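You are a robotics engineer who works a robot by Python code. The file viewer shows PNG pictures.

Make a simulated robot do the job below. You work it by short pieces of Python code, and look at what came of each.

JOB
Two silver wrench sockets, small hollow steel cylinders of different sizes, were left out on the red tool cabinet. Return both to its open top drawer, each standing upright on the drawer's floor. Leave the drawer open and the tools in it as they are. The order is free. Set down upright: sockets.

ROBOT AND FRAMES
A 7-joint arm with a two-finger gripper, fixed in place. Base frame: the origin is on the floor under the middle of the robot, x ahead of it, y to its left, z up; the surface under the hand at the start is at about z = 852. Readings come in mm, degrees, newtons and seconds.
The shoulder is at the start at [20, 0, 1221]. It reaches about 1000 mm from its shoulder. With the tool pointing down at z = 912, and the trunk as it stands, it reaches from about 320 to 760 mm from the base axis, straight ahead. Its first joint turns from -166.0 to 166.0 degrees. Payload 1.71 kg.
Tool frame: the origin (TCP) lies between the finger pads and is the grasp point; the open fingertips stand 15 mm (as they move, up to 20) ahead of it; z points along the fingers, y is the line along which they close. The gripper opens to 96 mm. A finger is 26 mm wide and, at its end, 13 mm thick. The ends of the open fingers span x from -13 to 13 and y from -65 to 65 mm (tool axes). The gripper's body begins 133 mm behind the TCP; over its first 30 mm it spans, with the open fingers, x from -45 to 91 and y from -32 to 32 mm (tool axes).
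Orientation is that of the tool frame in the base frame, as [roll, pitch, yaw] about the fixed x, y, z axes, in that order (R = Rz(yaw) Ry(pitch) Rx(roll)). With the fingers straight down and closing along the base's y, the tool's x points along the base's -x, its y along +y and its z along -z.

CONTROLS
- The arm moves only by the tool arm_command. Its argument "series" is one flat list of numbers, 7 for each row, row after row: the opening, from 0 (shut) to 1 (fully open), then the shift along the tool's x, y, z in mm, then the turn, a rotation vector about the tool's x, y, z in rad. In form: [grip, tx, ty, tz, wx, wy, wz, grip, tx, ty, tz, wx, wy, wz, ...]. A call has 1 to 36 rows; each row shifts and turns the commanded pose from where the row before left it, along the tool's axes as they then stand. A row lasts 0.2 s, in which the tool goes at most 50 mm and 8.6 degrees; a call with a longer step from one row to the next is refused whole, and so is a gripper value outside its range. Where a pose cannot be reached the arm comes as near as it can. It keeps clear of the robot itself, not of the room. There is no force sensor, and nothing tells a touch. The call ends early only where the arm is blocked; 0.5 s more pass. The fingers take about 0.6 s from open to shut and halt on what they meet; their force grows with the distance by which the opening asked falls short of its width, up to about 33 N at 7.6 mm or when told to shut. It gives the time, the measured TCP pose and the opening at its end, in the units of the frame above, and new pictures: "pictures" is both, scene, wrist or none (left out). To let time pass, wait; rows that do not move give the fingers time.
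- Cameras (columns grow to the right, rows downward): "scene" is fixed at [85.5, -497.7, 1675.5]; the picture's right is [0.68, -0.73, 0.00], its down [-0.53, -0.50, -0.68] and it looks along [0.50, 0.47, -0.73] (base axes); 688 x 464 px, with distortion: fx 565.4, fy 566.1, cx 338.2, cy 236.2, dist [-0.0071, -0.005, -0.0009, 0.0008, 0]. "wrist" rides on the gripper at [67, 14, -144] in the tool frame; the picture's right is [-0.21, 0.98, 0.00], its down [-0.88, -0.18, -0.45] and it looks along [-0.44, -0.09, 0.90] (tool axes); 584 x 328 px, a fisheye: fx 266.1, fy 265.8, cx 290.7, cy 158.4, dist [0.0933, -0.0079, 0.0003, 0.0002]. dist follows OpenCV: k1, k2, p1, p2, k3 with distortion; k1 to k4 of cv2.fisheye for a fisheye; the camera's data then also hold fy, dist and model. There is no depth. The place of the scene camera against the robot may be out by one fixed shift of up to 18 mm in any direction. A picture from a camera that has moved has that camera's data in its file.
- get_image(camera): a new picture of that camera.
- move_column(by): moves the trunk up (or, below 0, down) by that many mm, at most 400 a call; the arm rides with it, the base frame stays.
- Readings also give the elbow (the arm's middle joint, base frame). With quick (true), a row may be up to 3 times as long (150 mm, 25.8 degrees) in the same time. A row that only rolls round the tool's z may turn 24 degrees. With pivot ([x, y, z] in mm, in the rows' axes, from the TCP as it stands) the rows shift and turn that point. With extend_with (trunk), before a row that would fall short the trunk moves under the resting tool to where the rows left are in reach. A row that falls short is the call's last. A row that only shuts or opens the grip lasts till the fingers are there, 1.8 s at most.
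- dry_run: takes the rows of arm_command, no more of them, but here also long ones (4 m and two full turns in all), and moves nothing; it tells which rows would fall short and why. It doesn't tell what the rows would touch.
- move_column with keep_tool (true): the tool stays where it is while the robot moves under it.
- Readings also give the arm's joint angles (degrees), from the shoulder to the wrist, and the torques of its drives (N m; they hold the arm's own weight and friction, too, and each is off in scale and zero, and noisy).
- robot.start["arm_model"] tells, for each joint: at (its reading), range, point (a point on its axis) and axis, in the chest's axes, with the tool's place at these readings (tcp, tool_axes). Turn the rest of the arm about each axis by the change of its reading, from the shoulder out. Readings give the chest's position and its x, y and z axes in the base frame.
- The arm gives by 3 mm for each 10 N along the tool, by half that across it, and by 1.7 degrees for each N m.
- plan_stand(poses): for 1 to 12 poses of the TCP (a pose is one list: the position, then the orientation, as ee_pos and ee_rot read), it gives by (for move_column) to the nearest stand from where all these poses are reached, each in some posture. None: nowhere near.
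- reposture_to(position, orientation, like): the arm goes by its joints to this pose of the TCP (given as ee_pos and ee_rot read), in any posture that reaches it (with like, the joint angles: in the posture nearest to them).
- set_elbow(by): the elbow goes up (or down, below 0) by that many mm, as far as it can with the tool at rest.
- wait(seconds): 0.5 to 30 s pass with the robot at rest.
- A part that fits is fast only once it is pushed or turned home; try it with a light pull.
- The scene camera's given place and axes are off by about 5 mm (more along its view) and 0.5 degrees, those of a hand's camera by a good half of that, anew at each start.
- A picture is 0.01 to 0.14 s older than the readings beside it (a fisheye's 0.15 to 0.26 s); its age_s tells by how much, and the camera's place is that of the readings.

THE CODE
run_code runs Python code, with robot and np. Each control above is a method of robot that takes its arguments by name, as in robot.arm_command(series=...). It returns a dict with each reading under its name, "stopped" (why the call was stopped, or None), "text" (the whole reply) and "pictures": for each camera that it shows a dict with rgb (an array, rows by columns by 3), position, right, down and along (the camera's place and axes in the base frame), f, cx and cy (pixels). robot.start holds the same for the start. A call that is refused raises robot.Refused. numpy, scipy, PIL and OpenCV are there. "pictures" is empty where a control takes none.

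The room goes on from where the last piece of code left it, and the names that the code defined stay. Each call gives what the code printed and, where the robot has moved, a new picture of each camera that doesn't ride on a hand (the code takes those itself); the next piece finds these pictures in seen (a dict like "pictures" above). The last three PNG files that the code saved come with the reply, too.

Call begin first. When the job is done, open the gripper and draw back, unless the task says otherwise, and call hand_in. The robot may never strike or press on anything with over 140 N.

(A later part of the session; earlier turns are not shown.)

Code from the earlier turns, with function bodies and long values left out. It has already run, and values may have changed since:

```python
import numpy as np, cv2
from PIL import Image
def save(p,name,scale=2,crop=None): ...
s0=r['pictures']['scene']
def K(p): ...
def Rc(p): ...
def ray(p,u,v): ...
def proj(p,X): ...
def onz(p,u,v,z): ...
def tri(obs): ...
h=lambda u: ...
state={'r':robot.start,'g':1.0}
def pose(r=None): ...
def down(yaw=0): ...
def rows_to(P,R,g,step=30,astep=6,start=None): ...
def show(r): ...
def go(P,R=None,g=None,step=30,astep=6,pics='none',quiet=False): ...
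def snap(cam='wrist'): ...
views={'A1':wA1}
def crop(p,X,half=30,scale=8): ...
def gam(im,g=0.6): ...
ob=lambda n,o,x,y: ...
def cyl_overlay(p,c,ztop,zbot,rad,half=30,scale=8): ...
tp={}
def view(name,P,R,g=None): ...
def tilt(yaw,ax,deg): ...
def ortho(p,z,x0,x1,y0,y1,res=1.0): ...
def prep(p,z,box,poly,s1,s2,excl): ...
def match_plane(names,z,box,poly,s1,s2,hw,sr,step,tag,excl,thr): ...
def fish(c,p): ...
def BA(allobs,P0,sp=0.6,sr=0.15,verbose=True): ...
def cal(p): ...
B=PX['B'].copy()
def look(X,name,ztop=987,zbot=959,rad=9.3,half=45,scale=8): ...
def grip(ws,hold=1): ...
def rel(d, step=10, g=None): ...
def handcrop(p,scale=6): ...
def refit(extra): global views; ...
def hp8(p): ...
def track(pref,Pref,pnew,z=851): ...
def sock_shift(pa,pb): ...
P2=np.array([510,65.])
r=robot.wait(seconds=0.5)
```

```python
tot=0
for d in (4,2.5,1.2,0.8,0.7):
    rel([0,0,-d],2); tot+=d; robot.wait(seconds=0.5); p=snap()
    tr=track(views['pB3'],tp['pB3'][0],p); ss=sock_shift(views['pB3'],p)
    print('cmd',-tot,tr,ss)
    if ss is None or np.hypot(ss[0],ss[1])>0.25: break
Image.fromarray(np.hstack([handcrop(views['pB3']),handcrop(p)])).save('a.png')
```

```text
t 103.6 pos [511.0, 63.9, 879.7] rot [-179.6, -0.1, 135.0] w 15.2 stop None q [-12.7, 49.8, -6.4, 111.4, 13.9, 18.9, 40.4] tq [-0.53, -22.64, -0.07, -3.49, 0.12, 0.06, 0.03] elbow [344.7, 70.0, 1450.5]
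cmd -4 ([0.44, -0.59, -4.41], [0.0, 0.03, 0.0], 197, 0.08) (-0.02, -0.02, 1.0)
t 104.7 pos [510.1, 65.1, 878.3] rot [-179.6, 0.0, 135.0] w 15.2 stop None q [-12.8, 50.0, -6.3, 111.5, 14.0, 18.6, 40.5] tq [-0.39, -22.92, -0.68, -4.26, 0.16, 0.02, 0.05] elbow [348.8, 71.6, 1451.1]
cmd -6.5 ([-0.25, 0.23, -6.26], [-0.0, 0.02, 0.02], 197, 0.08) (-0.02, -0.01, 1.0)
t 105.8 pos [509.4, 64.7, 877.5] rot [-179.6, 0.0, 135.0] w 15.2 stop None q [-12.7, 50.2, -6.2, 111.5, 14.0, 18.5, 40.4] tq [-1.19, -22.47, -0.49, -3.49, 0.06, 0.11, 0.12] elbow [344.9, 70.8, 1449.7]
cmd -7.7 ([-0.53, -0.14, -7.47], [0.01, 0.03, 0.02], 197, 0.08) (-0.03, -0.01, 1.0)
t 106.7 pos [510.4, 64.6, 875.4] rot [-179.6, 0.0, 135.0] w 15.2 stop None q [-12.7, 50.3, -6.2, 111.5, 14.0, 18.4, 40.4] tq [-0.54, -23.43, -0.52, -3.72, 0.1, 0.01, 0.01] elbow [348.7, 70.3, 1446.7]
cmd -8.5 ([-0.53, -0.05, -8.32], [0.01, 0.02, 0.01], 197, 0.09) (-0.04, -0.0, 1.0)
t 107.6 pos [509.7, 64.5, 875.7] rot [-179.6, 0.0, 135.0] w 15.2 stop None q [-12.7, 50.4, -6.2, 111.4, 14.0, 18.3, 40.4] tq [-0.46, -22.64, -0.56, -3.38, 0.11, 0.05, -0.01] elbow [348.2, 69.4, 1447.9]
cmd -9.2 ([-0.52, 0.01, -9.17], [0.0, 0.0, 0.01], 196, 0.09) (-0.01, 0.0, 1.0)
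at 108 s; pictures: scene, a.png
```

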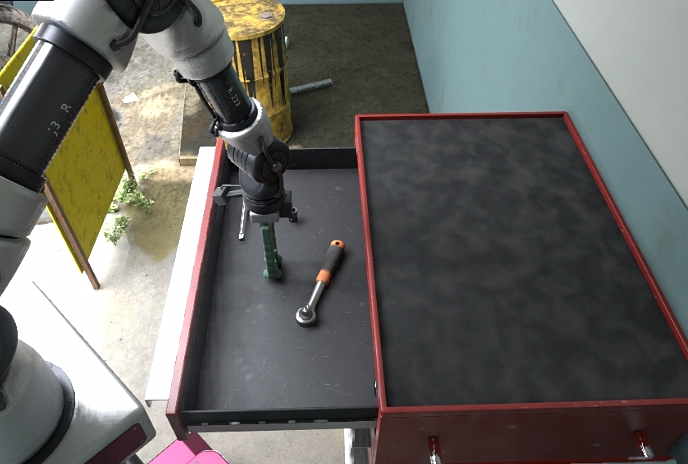

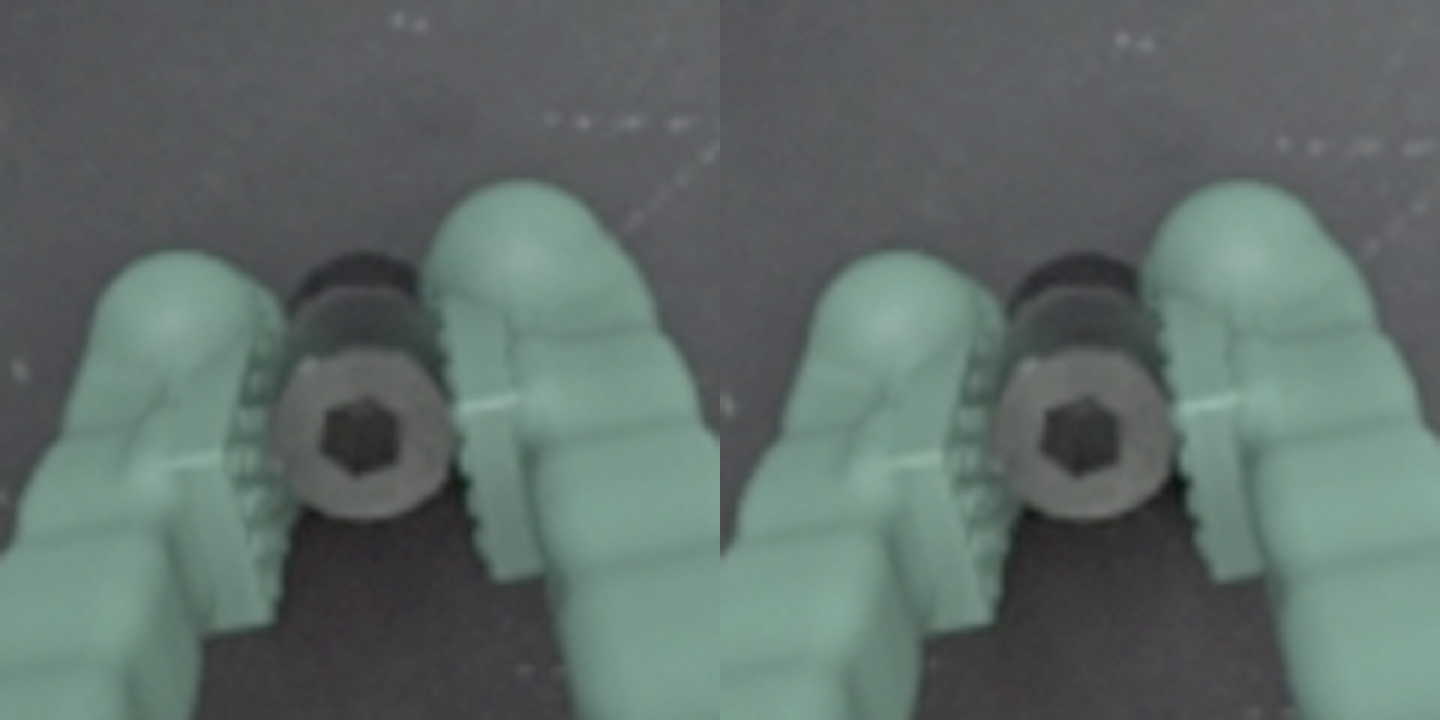

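```python
for d in (0.7,0.7,0.7):
    rel([0,0,-d],2); tot+=d; robot.wait(seconds=0.5); p=snap()
    tr=track(views['pB3'],tp['pB3'][0],p); ss=sock_shift(views['pB3'],p)
    print('cmd',-tot,tr,ss)
    if ss is None or np.hypot(ss[0],ss[1])>0.2 or tot+tr[0][2]>0.8: break
Image.fromarray(np.hstack([handcrop(views['pB3']),handcrop(p)])).save('a.png')
```

```text
t 108.6 pos [509.4, 65.4, 874.3] rot [-179.6, 0.0, 135.0] w 15.2 stop None q [-12.7, 50.5, -6.2, 111.4, 14.0, 18.2, 40.4] tq [-0.44, -22.59, -0.64, -3.74, 0.09, -0.03, 0.07] elbow [348.3, 68.6, 1446.5]
cmd -9.899999999999999 ([-0.46, 0.05, -10.02], [0.0, 0.0, 0.01], 196, 0.1) (-0.01, -0.0, 1.0)
t 109.6 pos [509.4, 65.4, 874.2] rot [-179.7, 0.0, 135.0] w 15.2 stop None q [-12.7, 50.5, -6.1, 111.4, 14.1, 18.2, 40.4] tq [-0.25, -21.39, -0.43, -2.85, 0.16, 0.01, 0.04] elbow [348.3, 68.6, 1446.5]
cmd -10.599999999999998 ([-0.49, 0.05, -10.1], [0.02, -0.0, 0.0], 197, 0.1) (-0.04, 0.03, 1.0)
t 110.4 pos [509.4, 65.4, 874.2] rot [-179.7, 0.0, 135.0] w 15.2 stop None q [-12.6, 50.5, -6.1, 111.4, 14.1, 18.2, 40.4] tq [-0.55, -21.97, -0.52, -3.19, 0.13, 0.1, 0.04] elbow [348.3, 68.6, 1446.5]
cmd -11.299999999999997 ([-0.5, 0.05, -10.11], [0.01, -0.01, 0.01], 196, 0.09) (-0.05, 0.04, 1.0)
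at 111 s; pictures: scene, a.png
```

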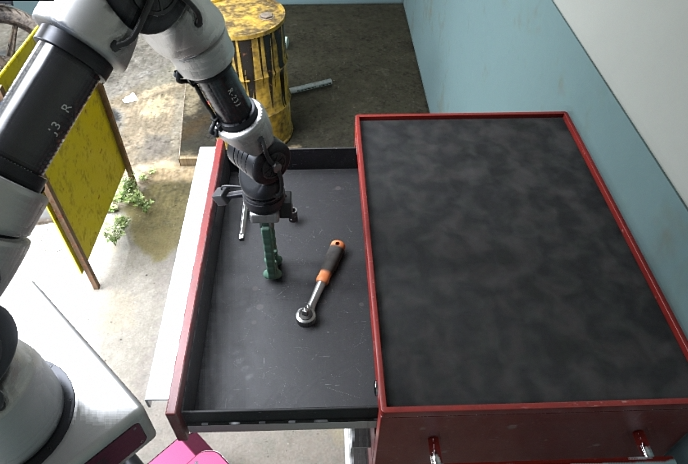

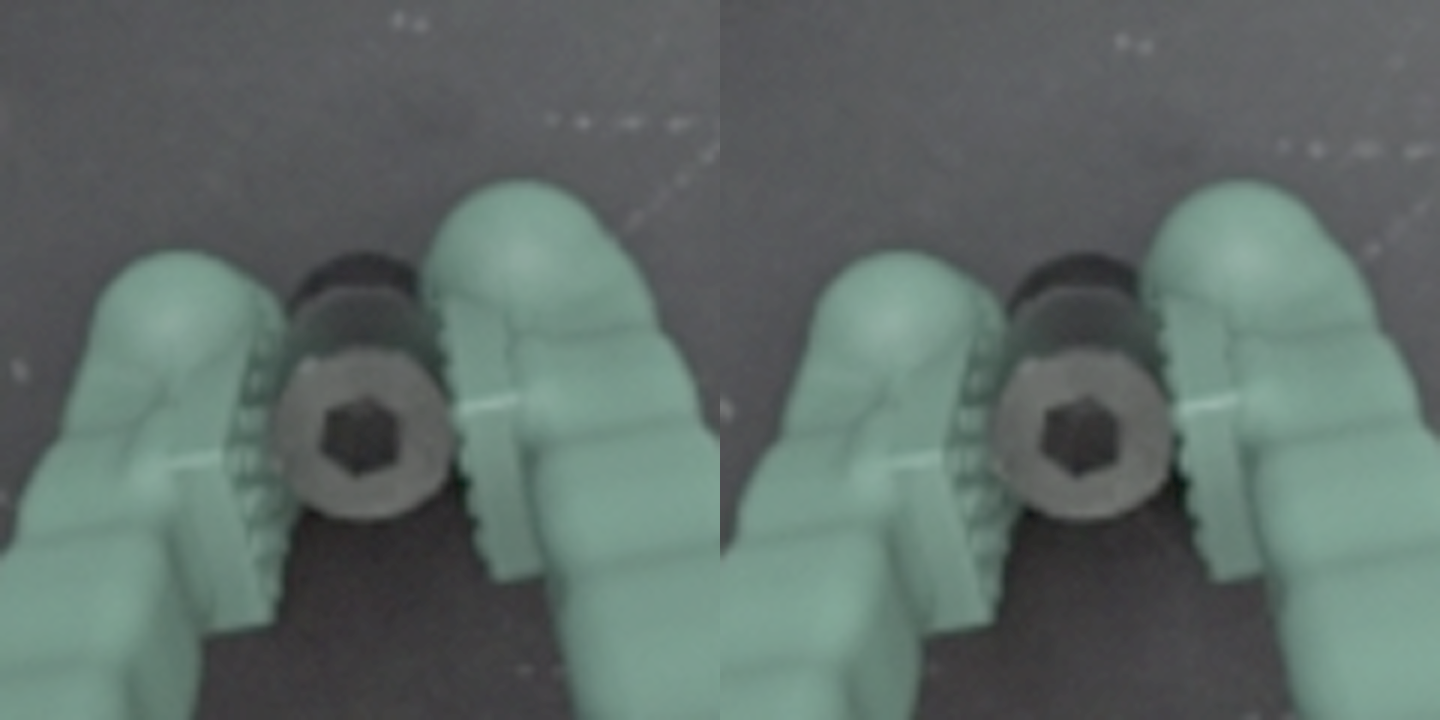

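```python
rel([0,0,0.7],2)
grip([14,18,22,26,32,40,48],2)
im1=look(np.array([*P2,0]),'rB1',879,851,half=60,scale=6)
Image.fromarray(im1).save('a.png')
```

```text
t 111.3 pos [509.7, 65.0, 874.2] rot [-179.7, -0.1, 135.0] w 15.2 stop None q [-12.5, 50.5, -6.1, 111.3, 14.0, 18.3, 40.3] tq [0.49, -21.29, -0.98, -3.6, 0.0, 0.03, 0.01] elbow [348.3, 68.6, 1446.5]
t 114.9 pos [510.1, 64.4, 873.8] rot [-179.6, -0.1, 134.8] w 47.7 stop None q [-12.6, 50.6, -6.2, 111.4, 14.1, 18.2, 40.5] tq [-0.35, -22.3, -0.96, -3.85, -0.01, 0.11, 0.16] elbow [348.3, 68.6, 1446.5]
rB1 origin (225, 84) tcp [510.1  64.4 873.8] [-179.6, -0.1, 134.8] w 47.7
at 115 s; pictures: scene, a.png
```

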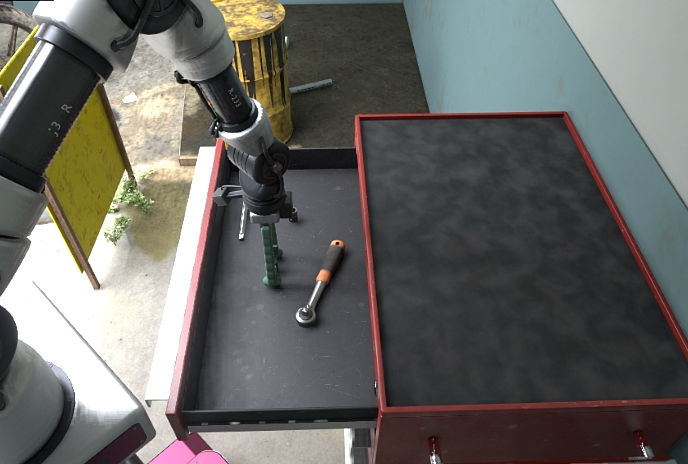

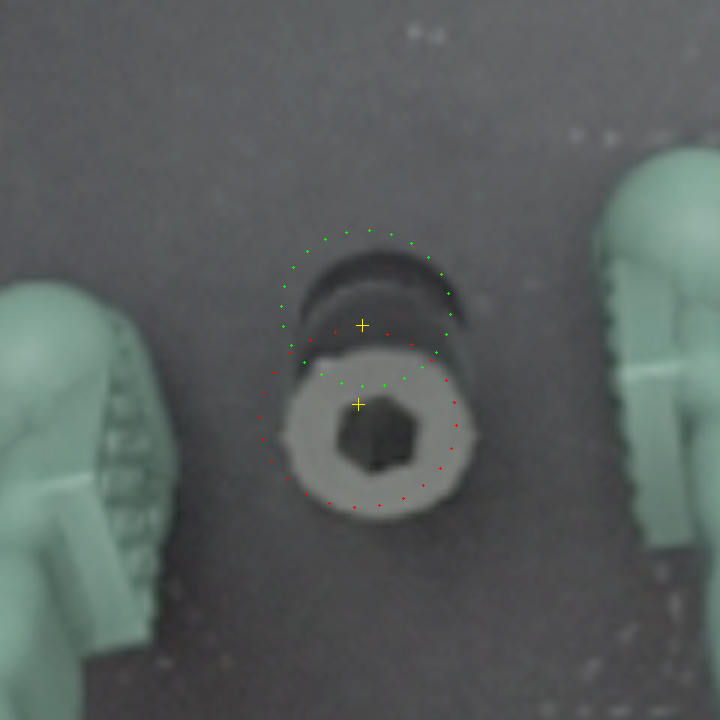

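```python
rel([0,0,40],10); rel([0,0,110],25)
robot.wait(seconds=0.5); views['f1']=snap()
go([490,20,1120],down(-25),1.0)
go([478,-17,1255],down(0),1.0)
robot.wait(seconds=3)
sF=snap('scene'); wF=snap()
save(gam(views['f1']['rgb'],0.7),'w.png')
a=gam(s0['rgb'],0.8)[130:440,150:520]; b=gam(sF['rgb'],0.8)[130:440,150:520]
save(np.hstack([a,b]),'a.png',2)
save(gam(sF['rgb'],0.7),'b.png',7,(230,180,360,300))
```

```text
t 117.4 pos [509.7, 65.1, 913.7] rot [-179.6, -0.1, 134.8] w 47.7 stop None q [-13.8, 45.5, -7.7, 112.5, 13.6, 22.2, 41.1] tq [-0.85, -21.02, -0.9, -4.06, 0.08, 0.1, 0.03] elbow [327.0, 69.6, 1476.0]
t 118.9 pos [510.6, 65.2, 1023.8] rot [-179.6, -0.1, 134.8] w 47.7 stop None q [-17.2, 32.7, -11.9, 112.2, 10.5, 35.4, 43.8] tq [-0.89, -19.78, -1.28, -5.37, 0.1, 0.19, 0.04] elbow [262.8, 65.3, 1538.9]
t 120.7 pos [490.3, 21.3, 1118.8] rot [-179.9, 0.1, 155.1] w 95.3 stop None q [-10.0, 20.0, -8.8, 113.2, 3.9, 46.0, 23.9] tq [-0.64, -16.28, -1.0, -6.38, -0.02, 0.1, 0.0] elbow [190.4, 23.5, 1587.7]
t 122.1 pos [475.7, -18.2, 1254.3] rot [179.9, 0.2, -179.9] w 95.3 stop None q [-2.6, 9.4, -5.7, 102.8, 1.2, 66.7, -3.6] tq [-0.45, -13.51, 0.16, -8.57, 0.15, 0.12, 0.04] elbow [124.2, 3.8, 1610.7]
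at 125 s; pictures: scene, w.png, a.png, b.png
```

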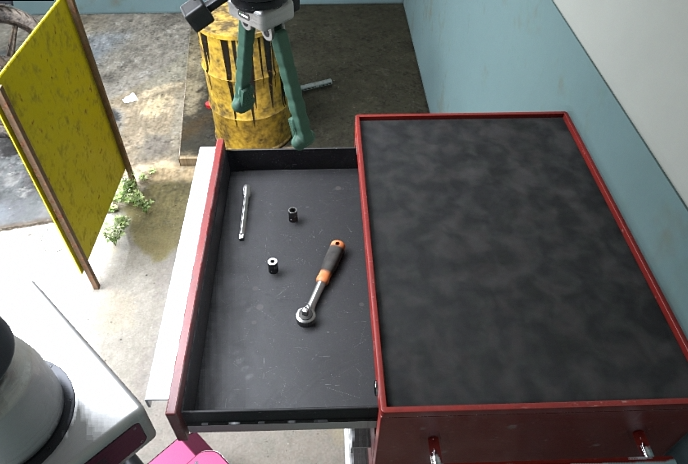

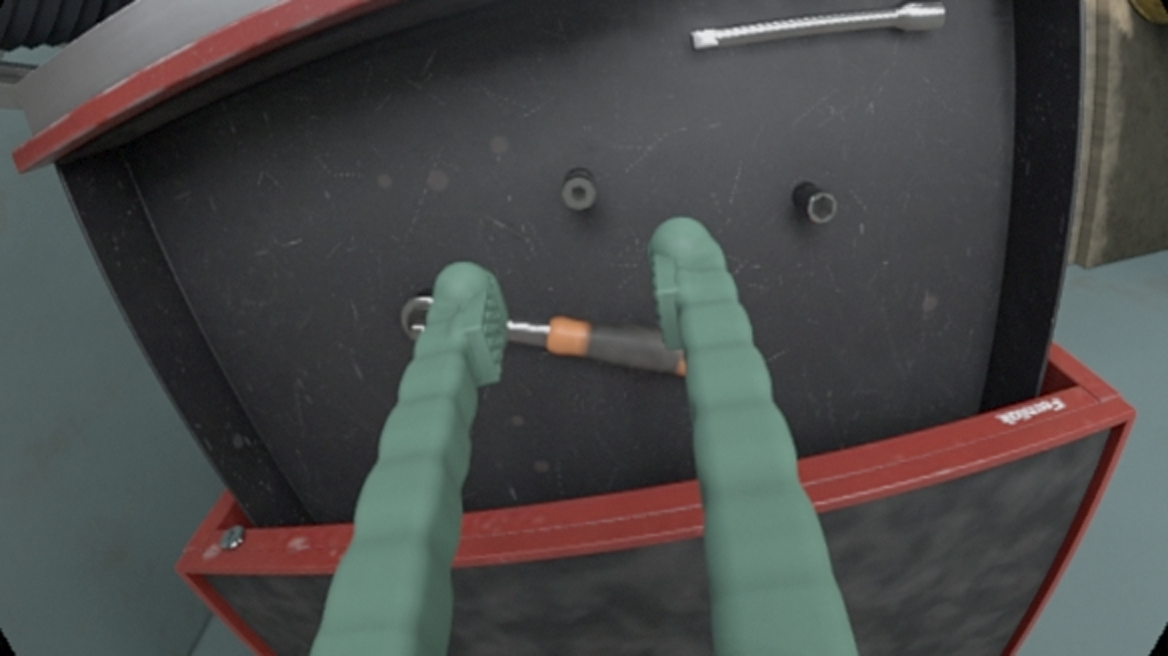

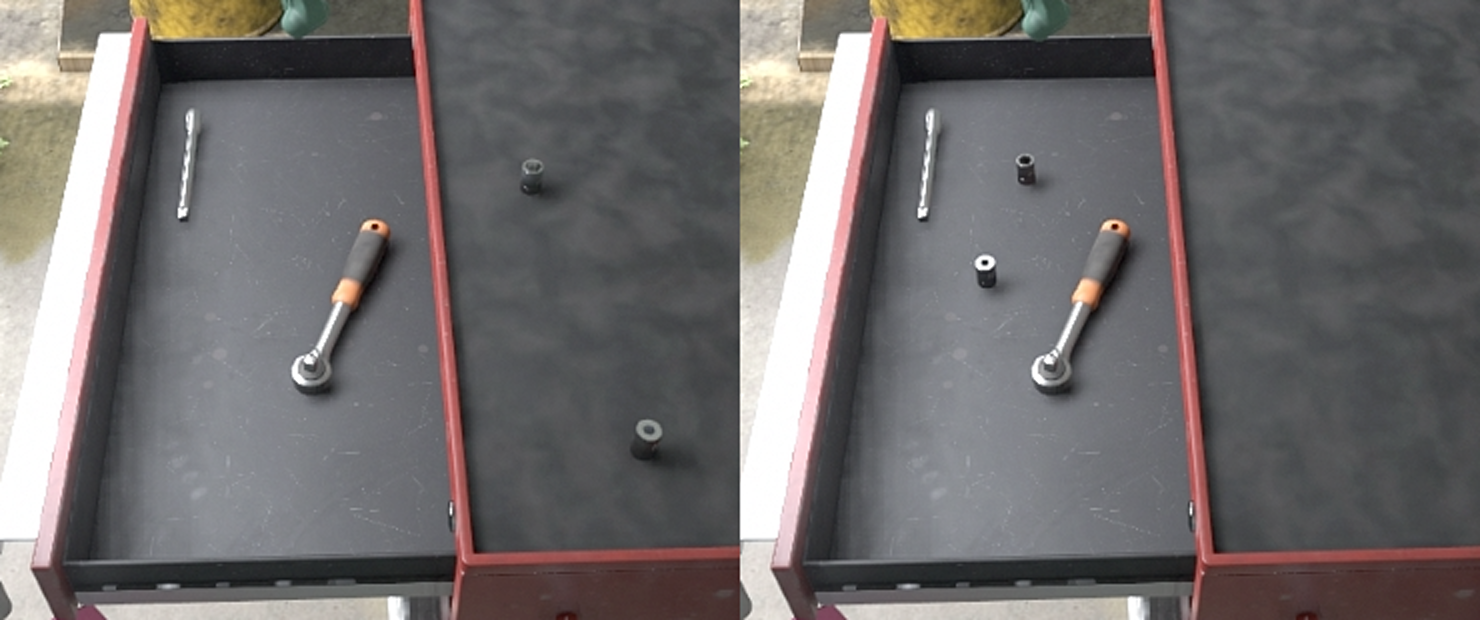

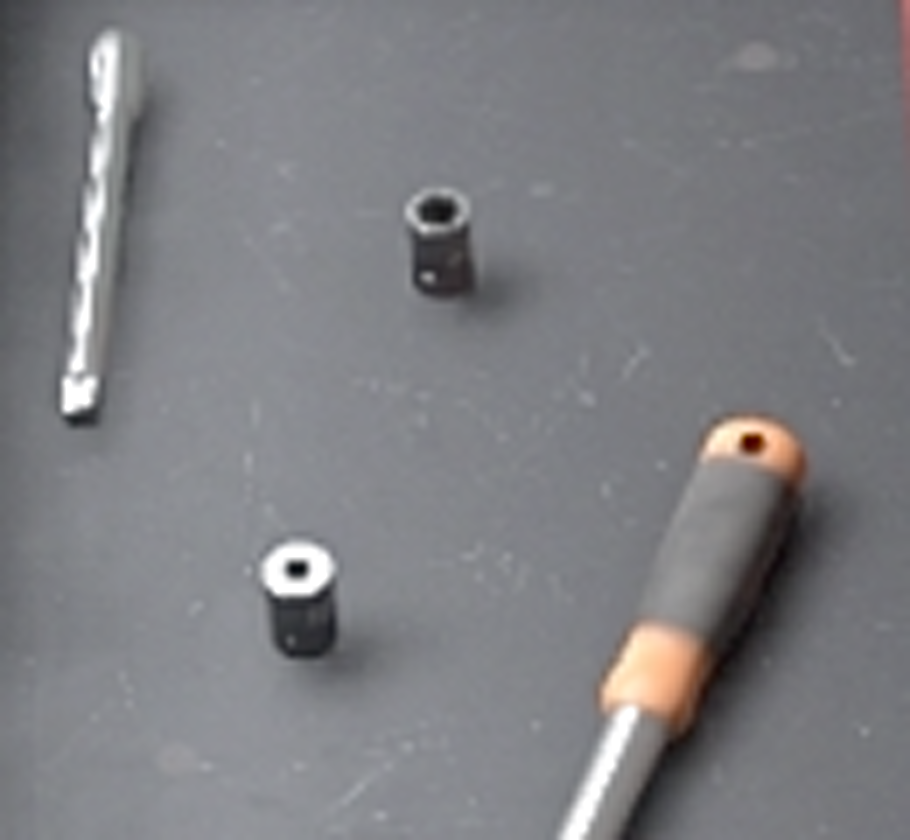

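Request:
hand_in()

```text
Handed in.
```

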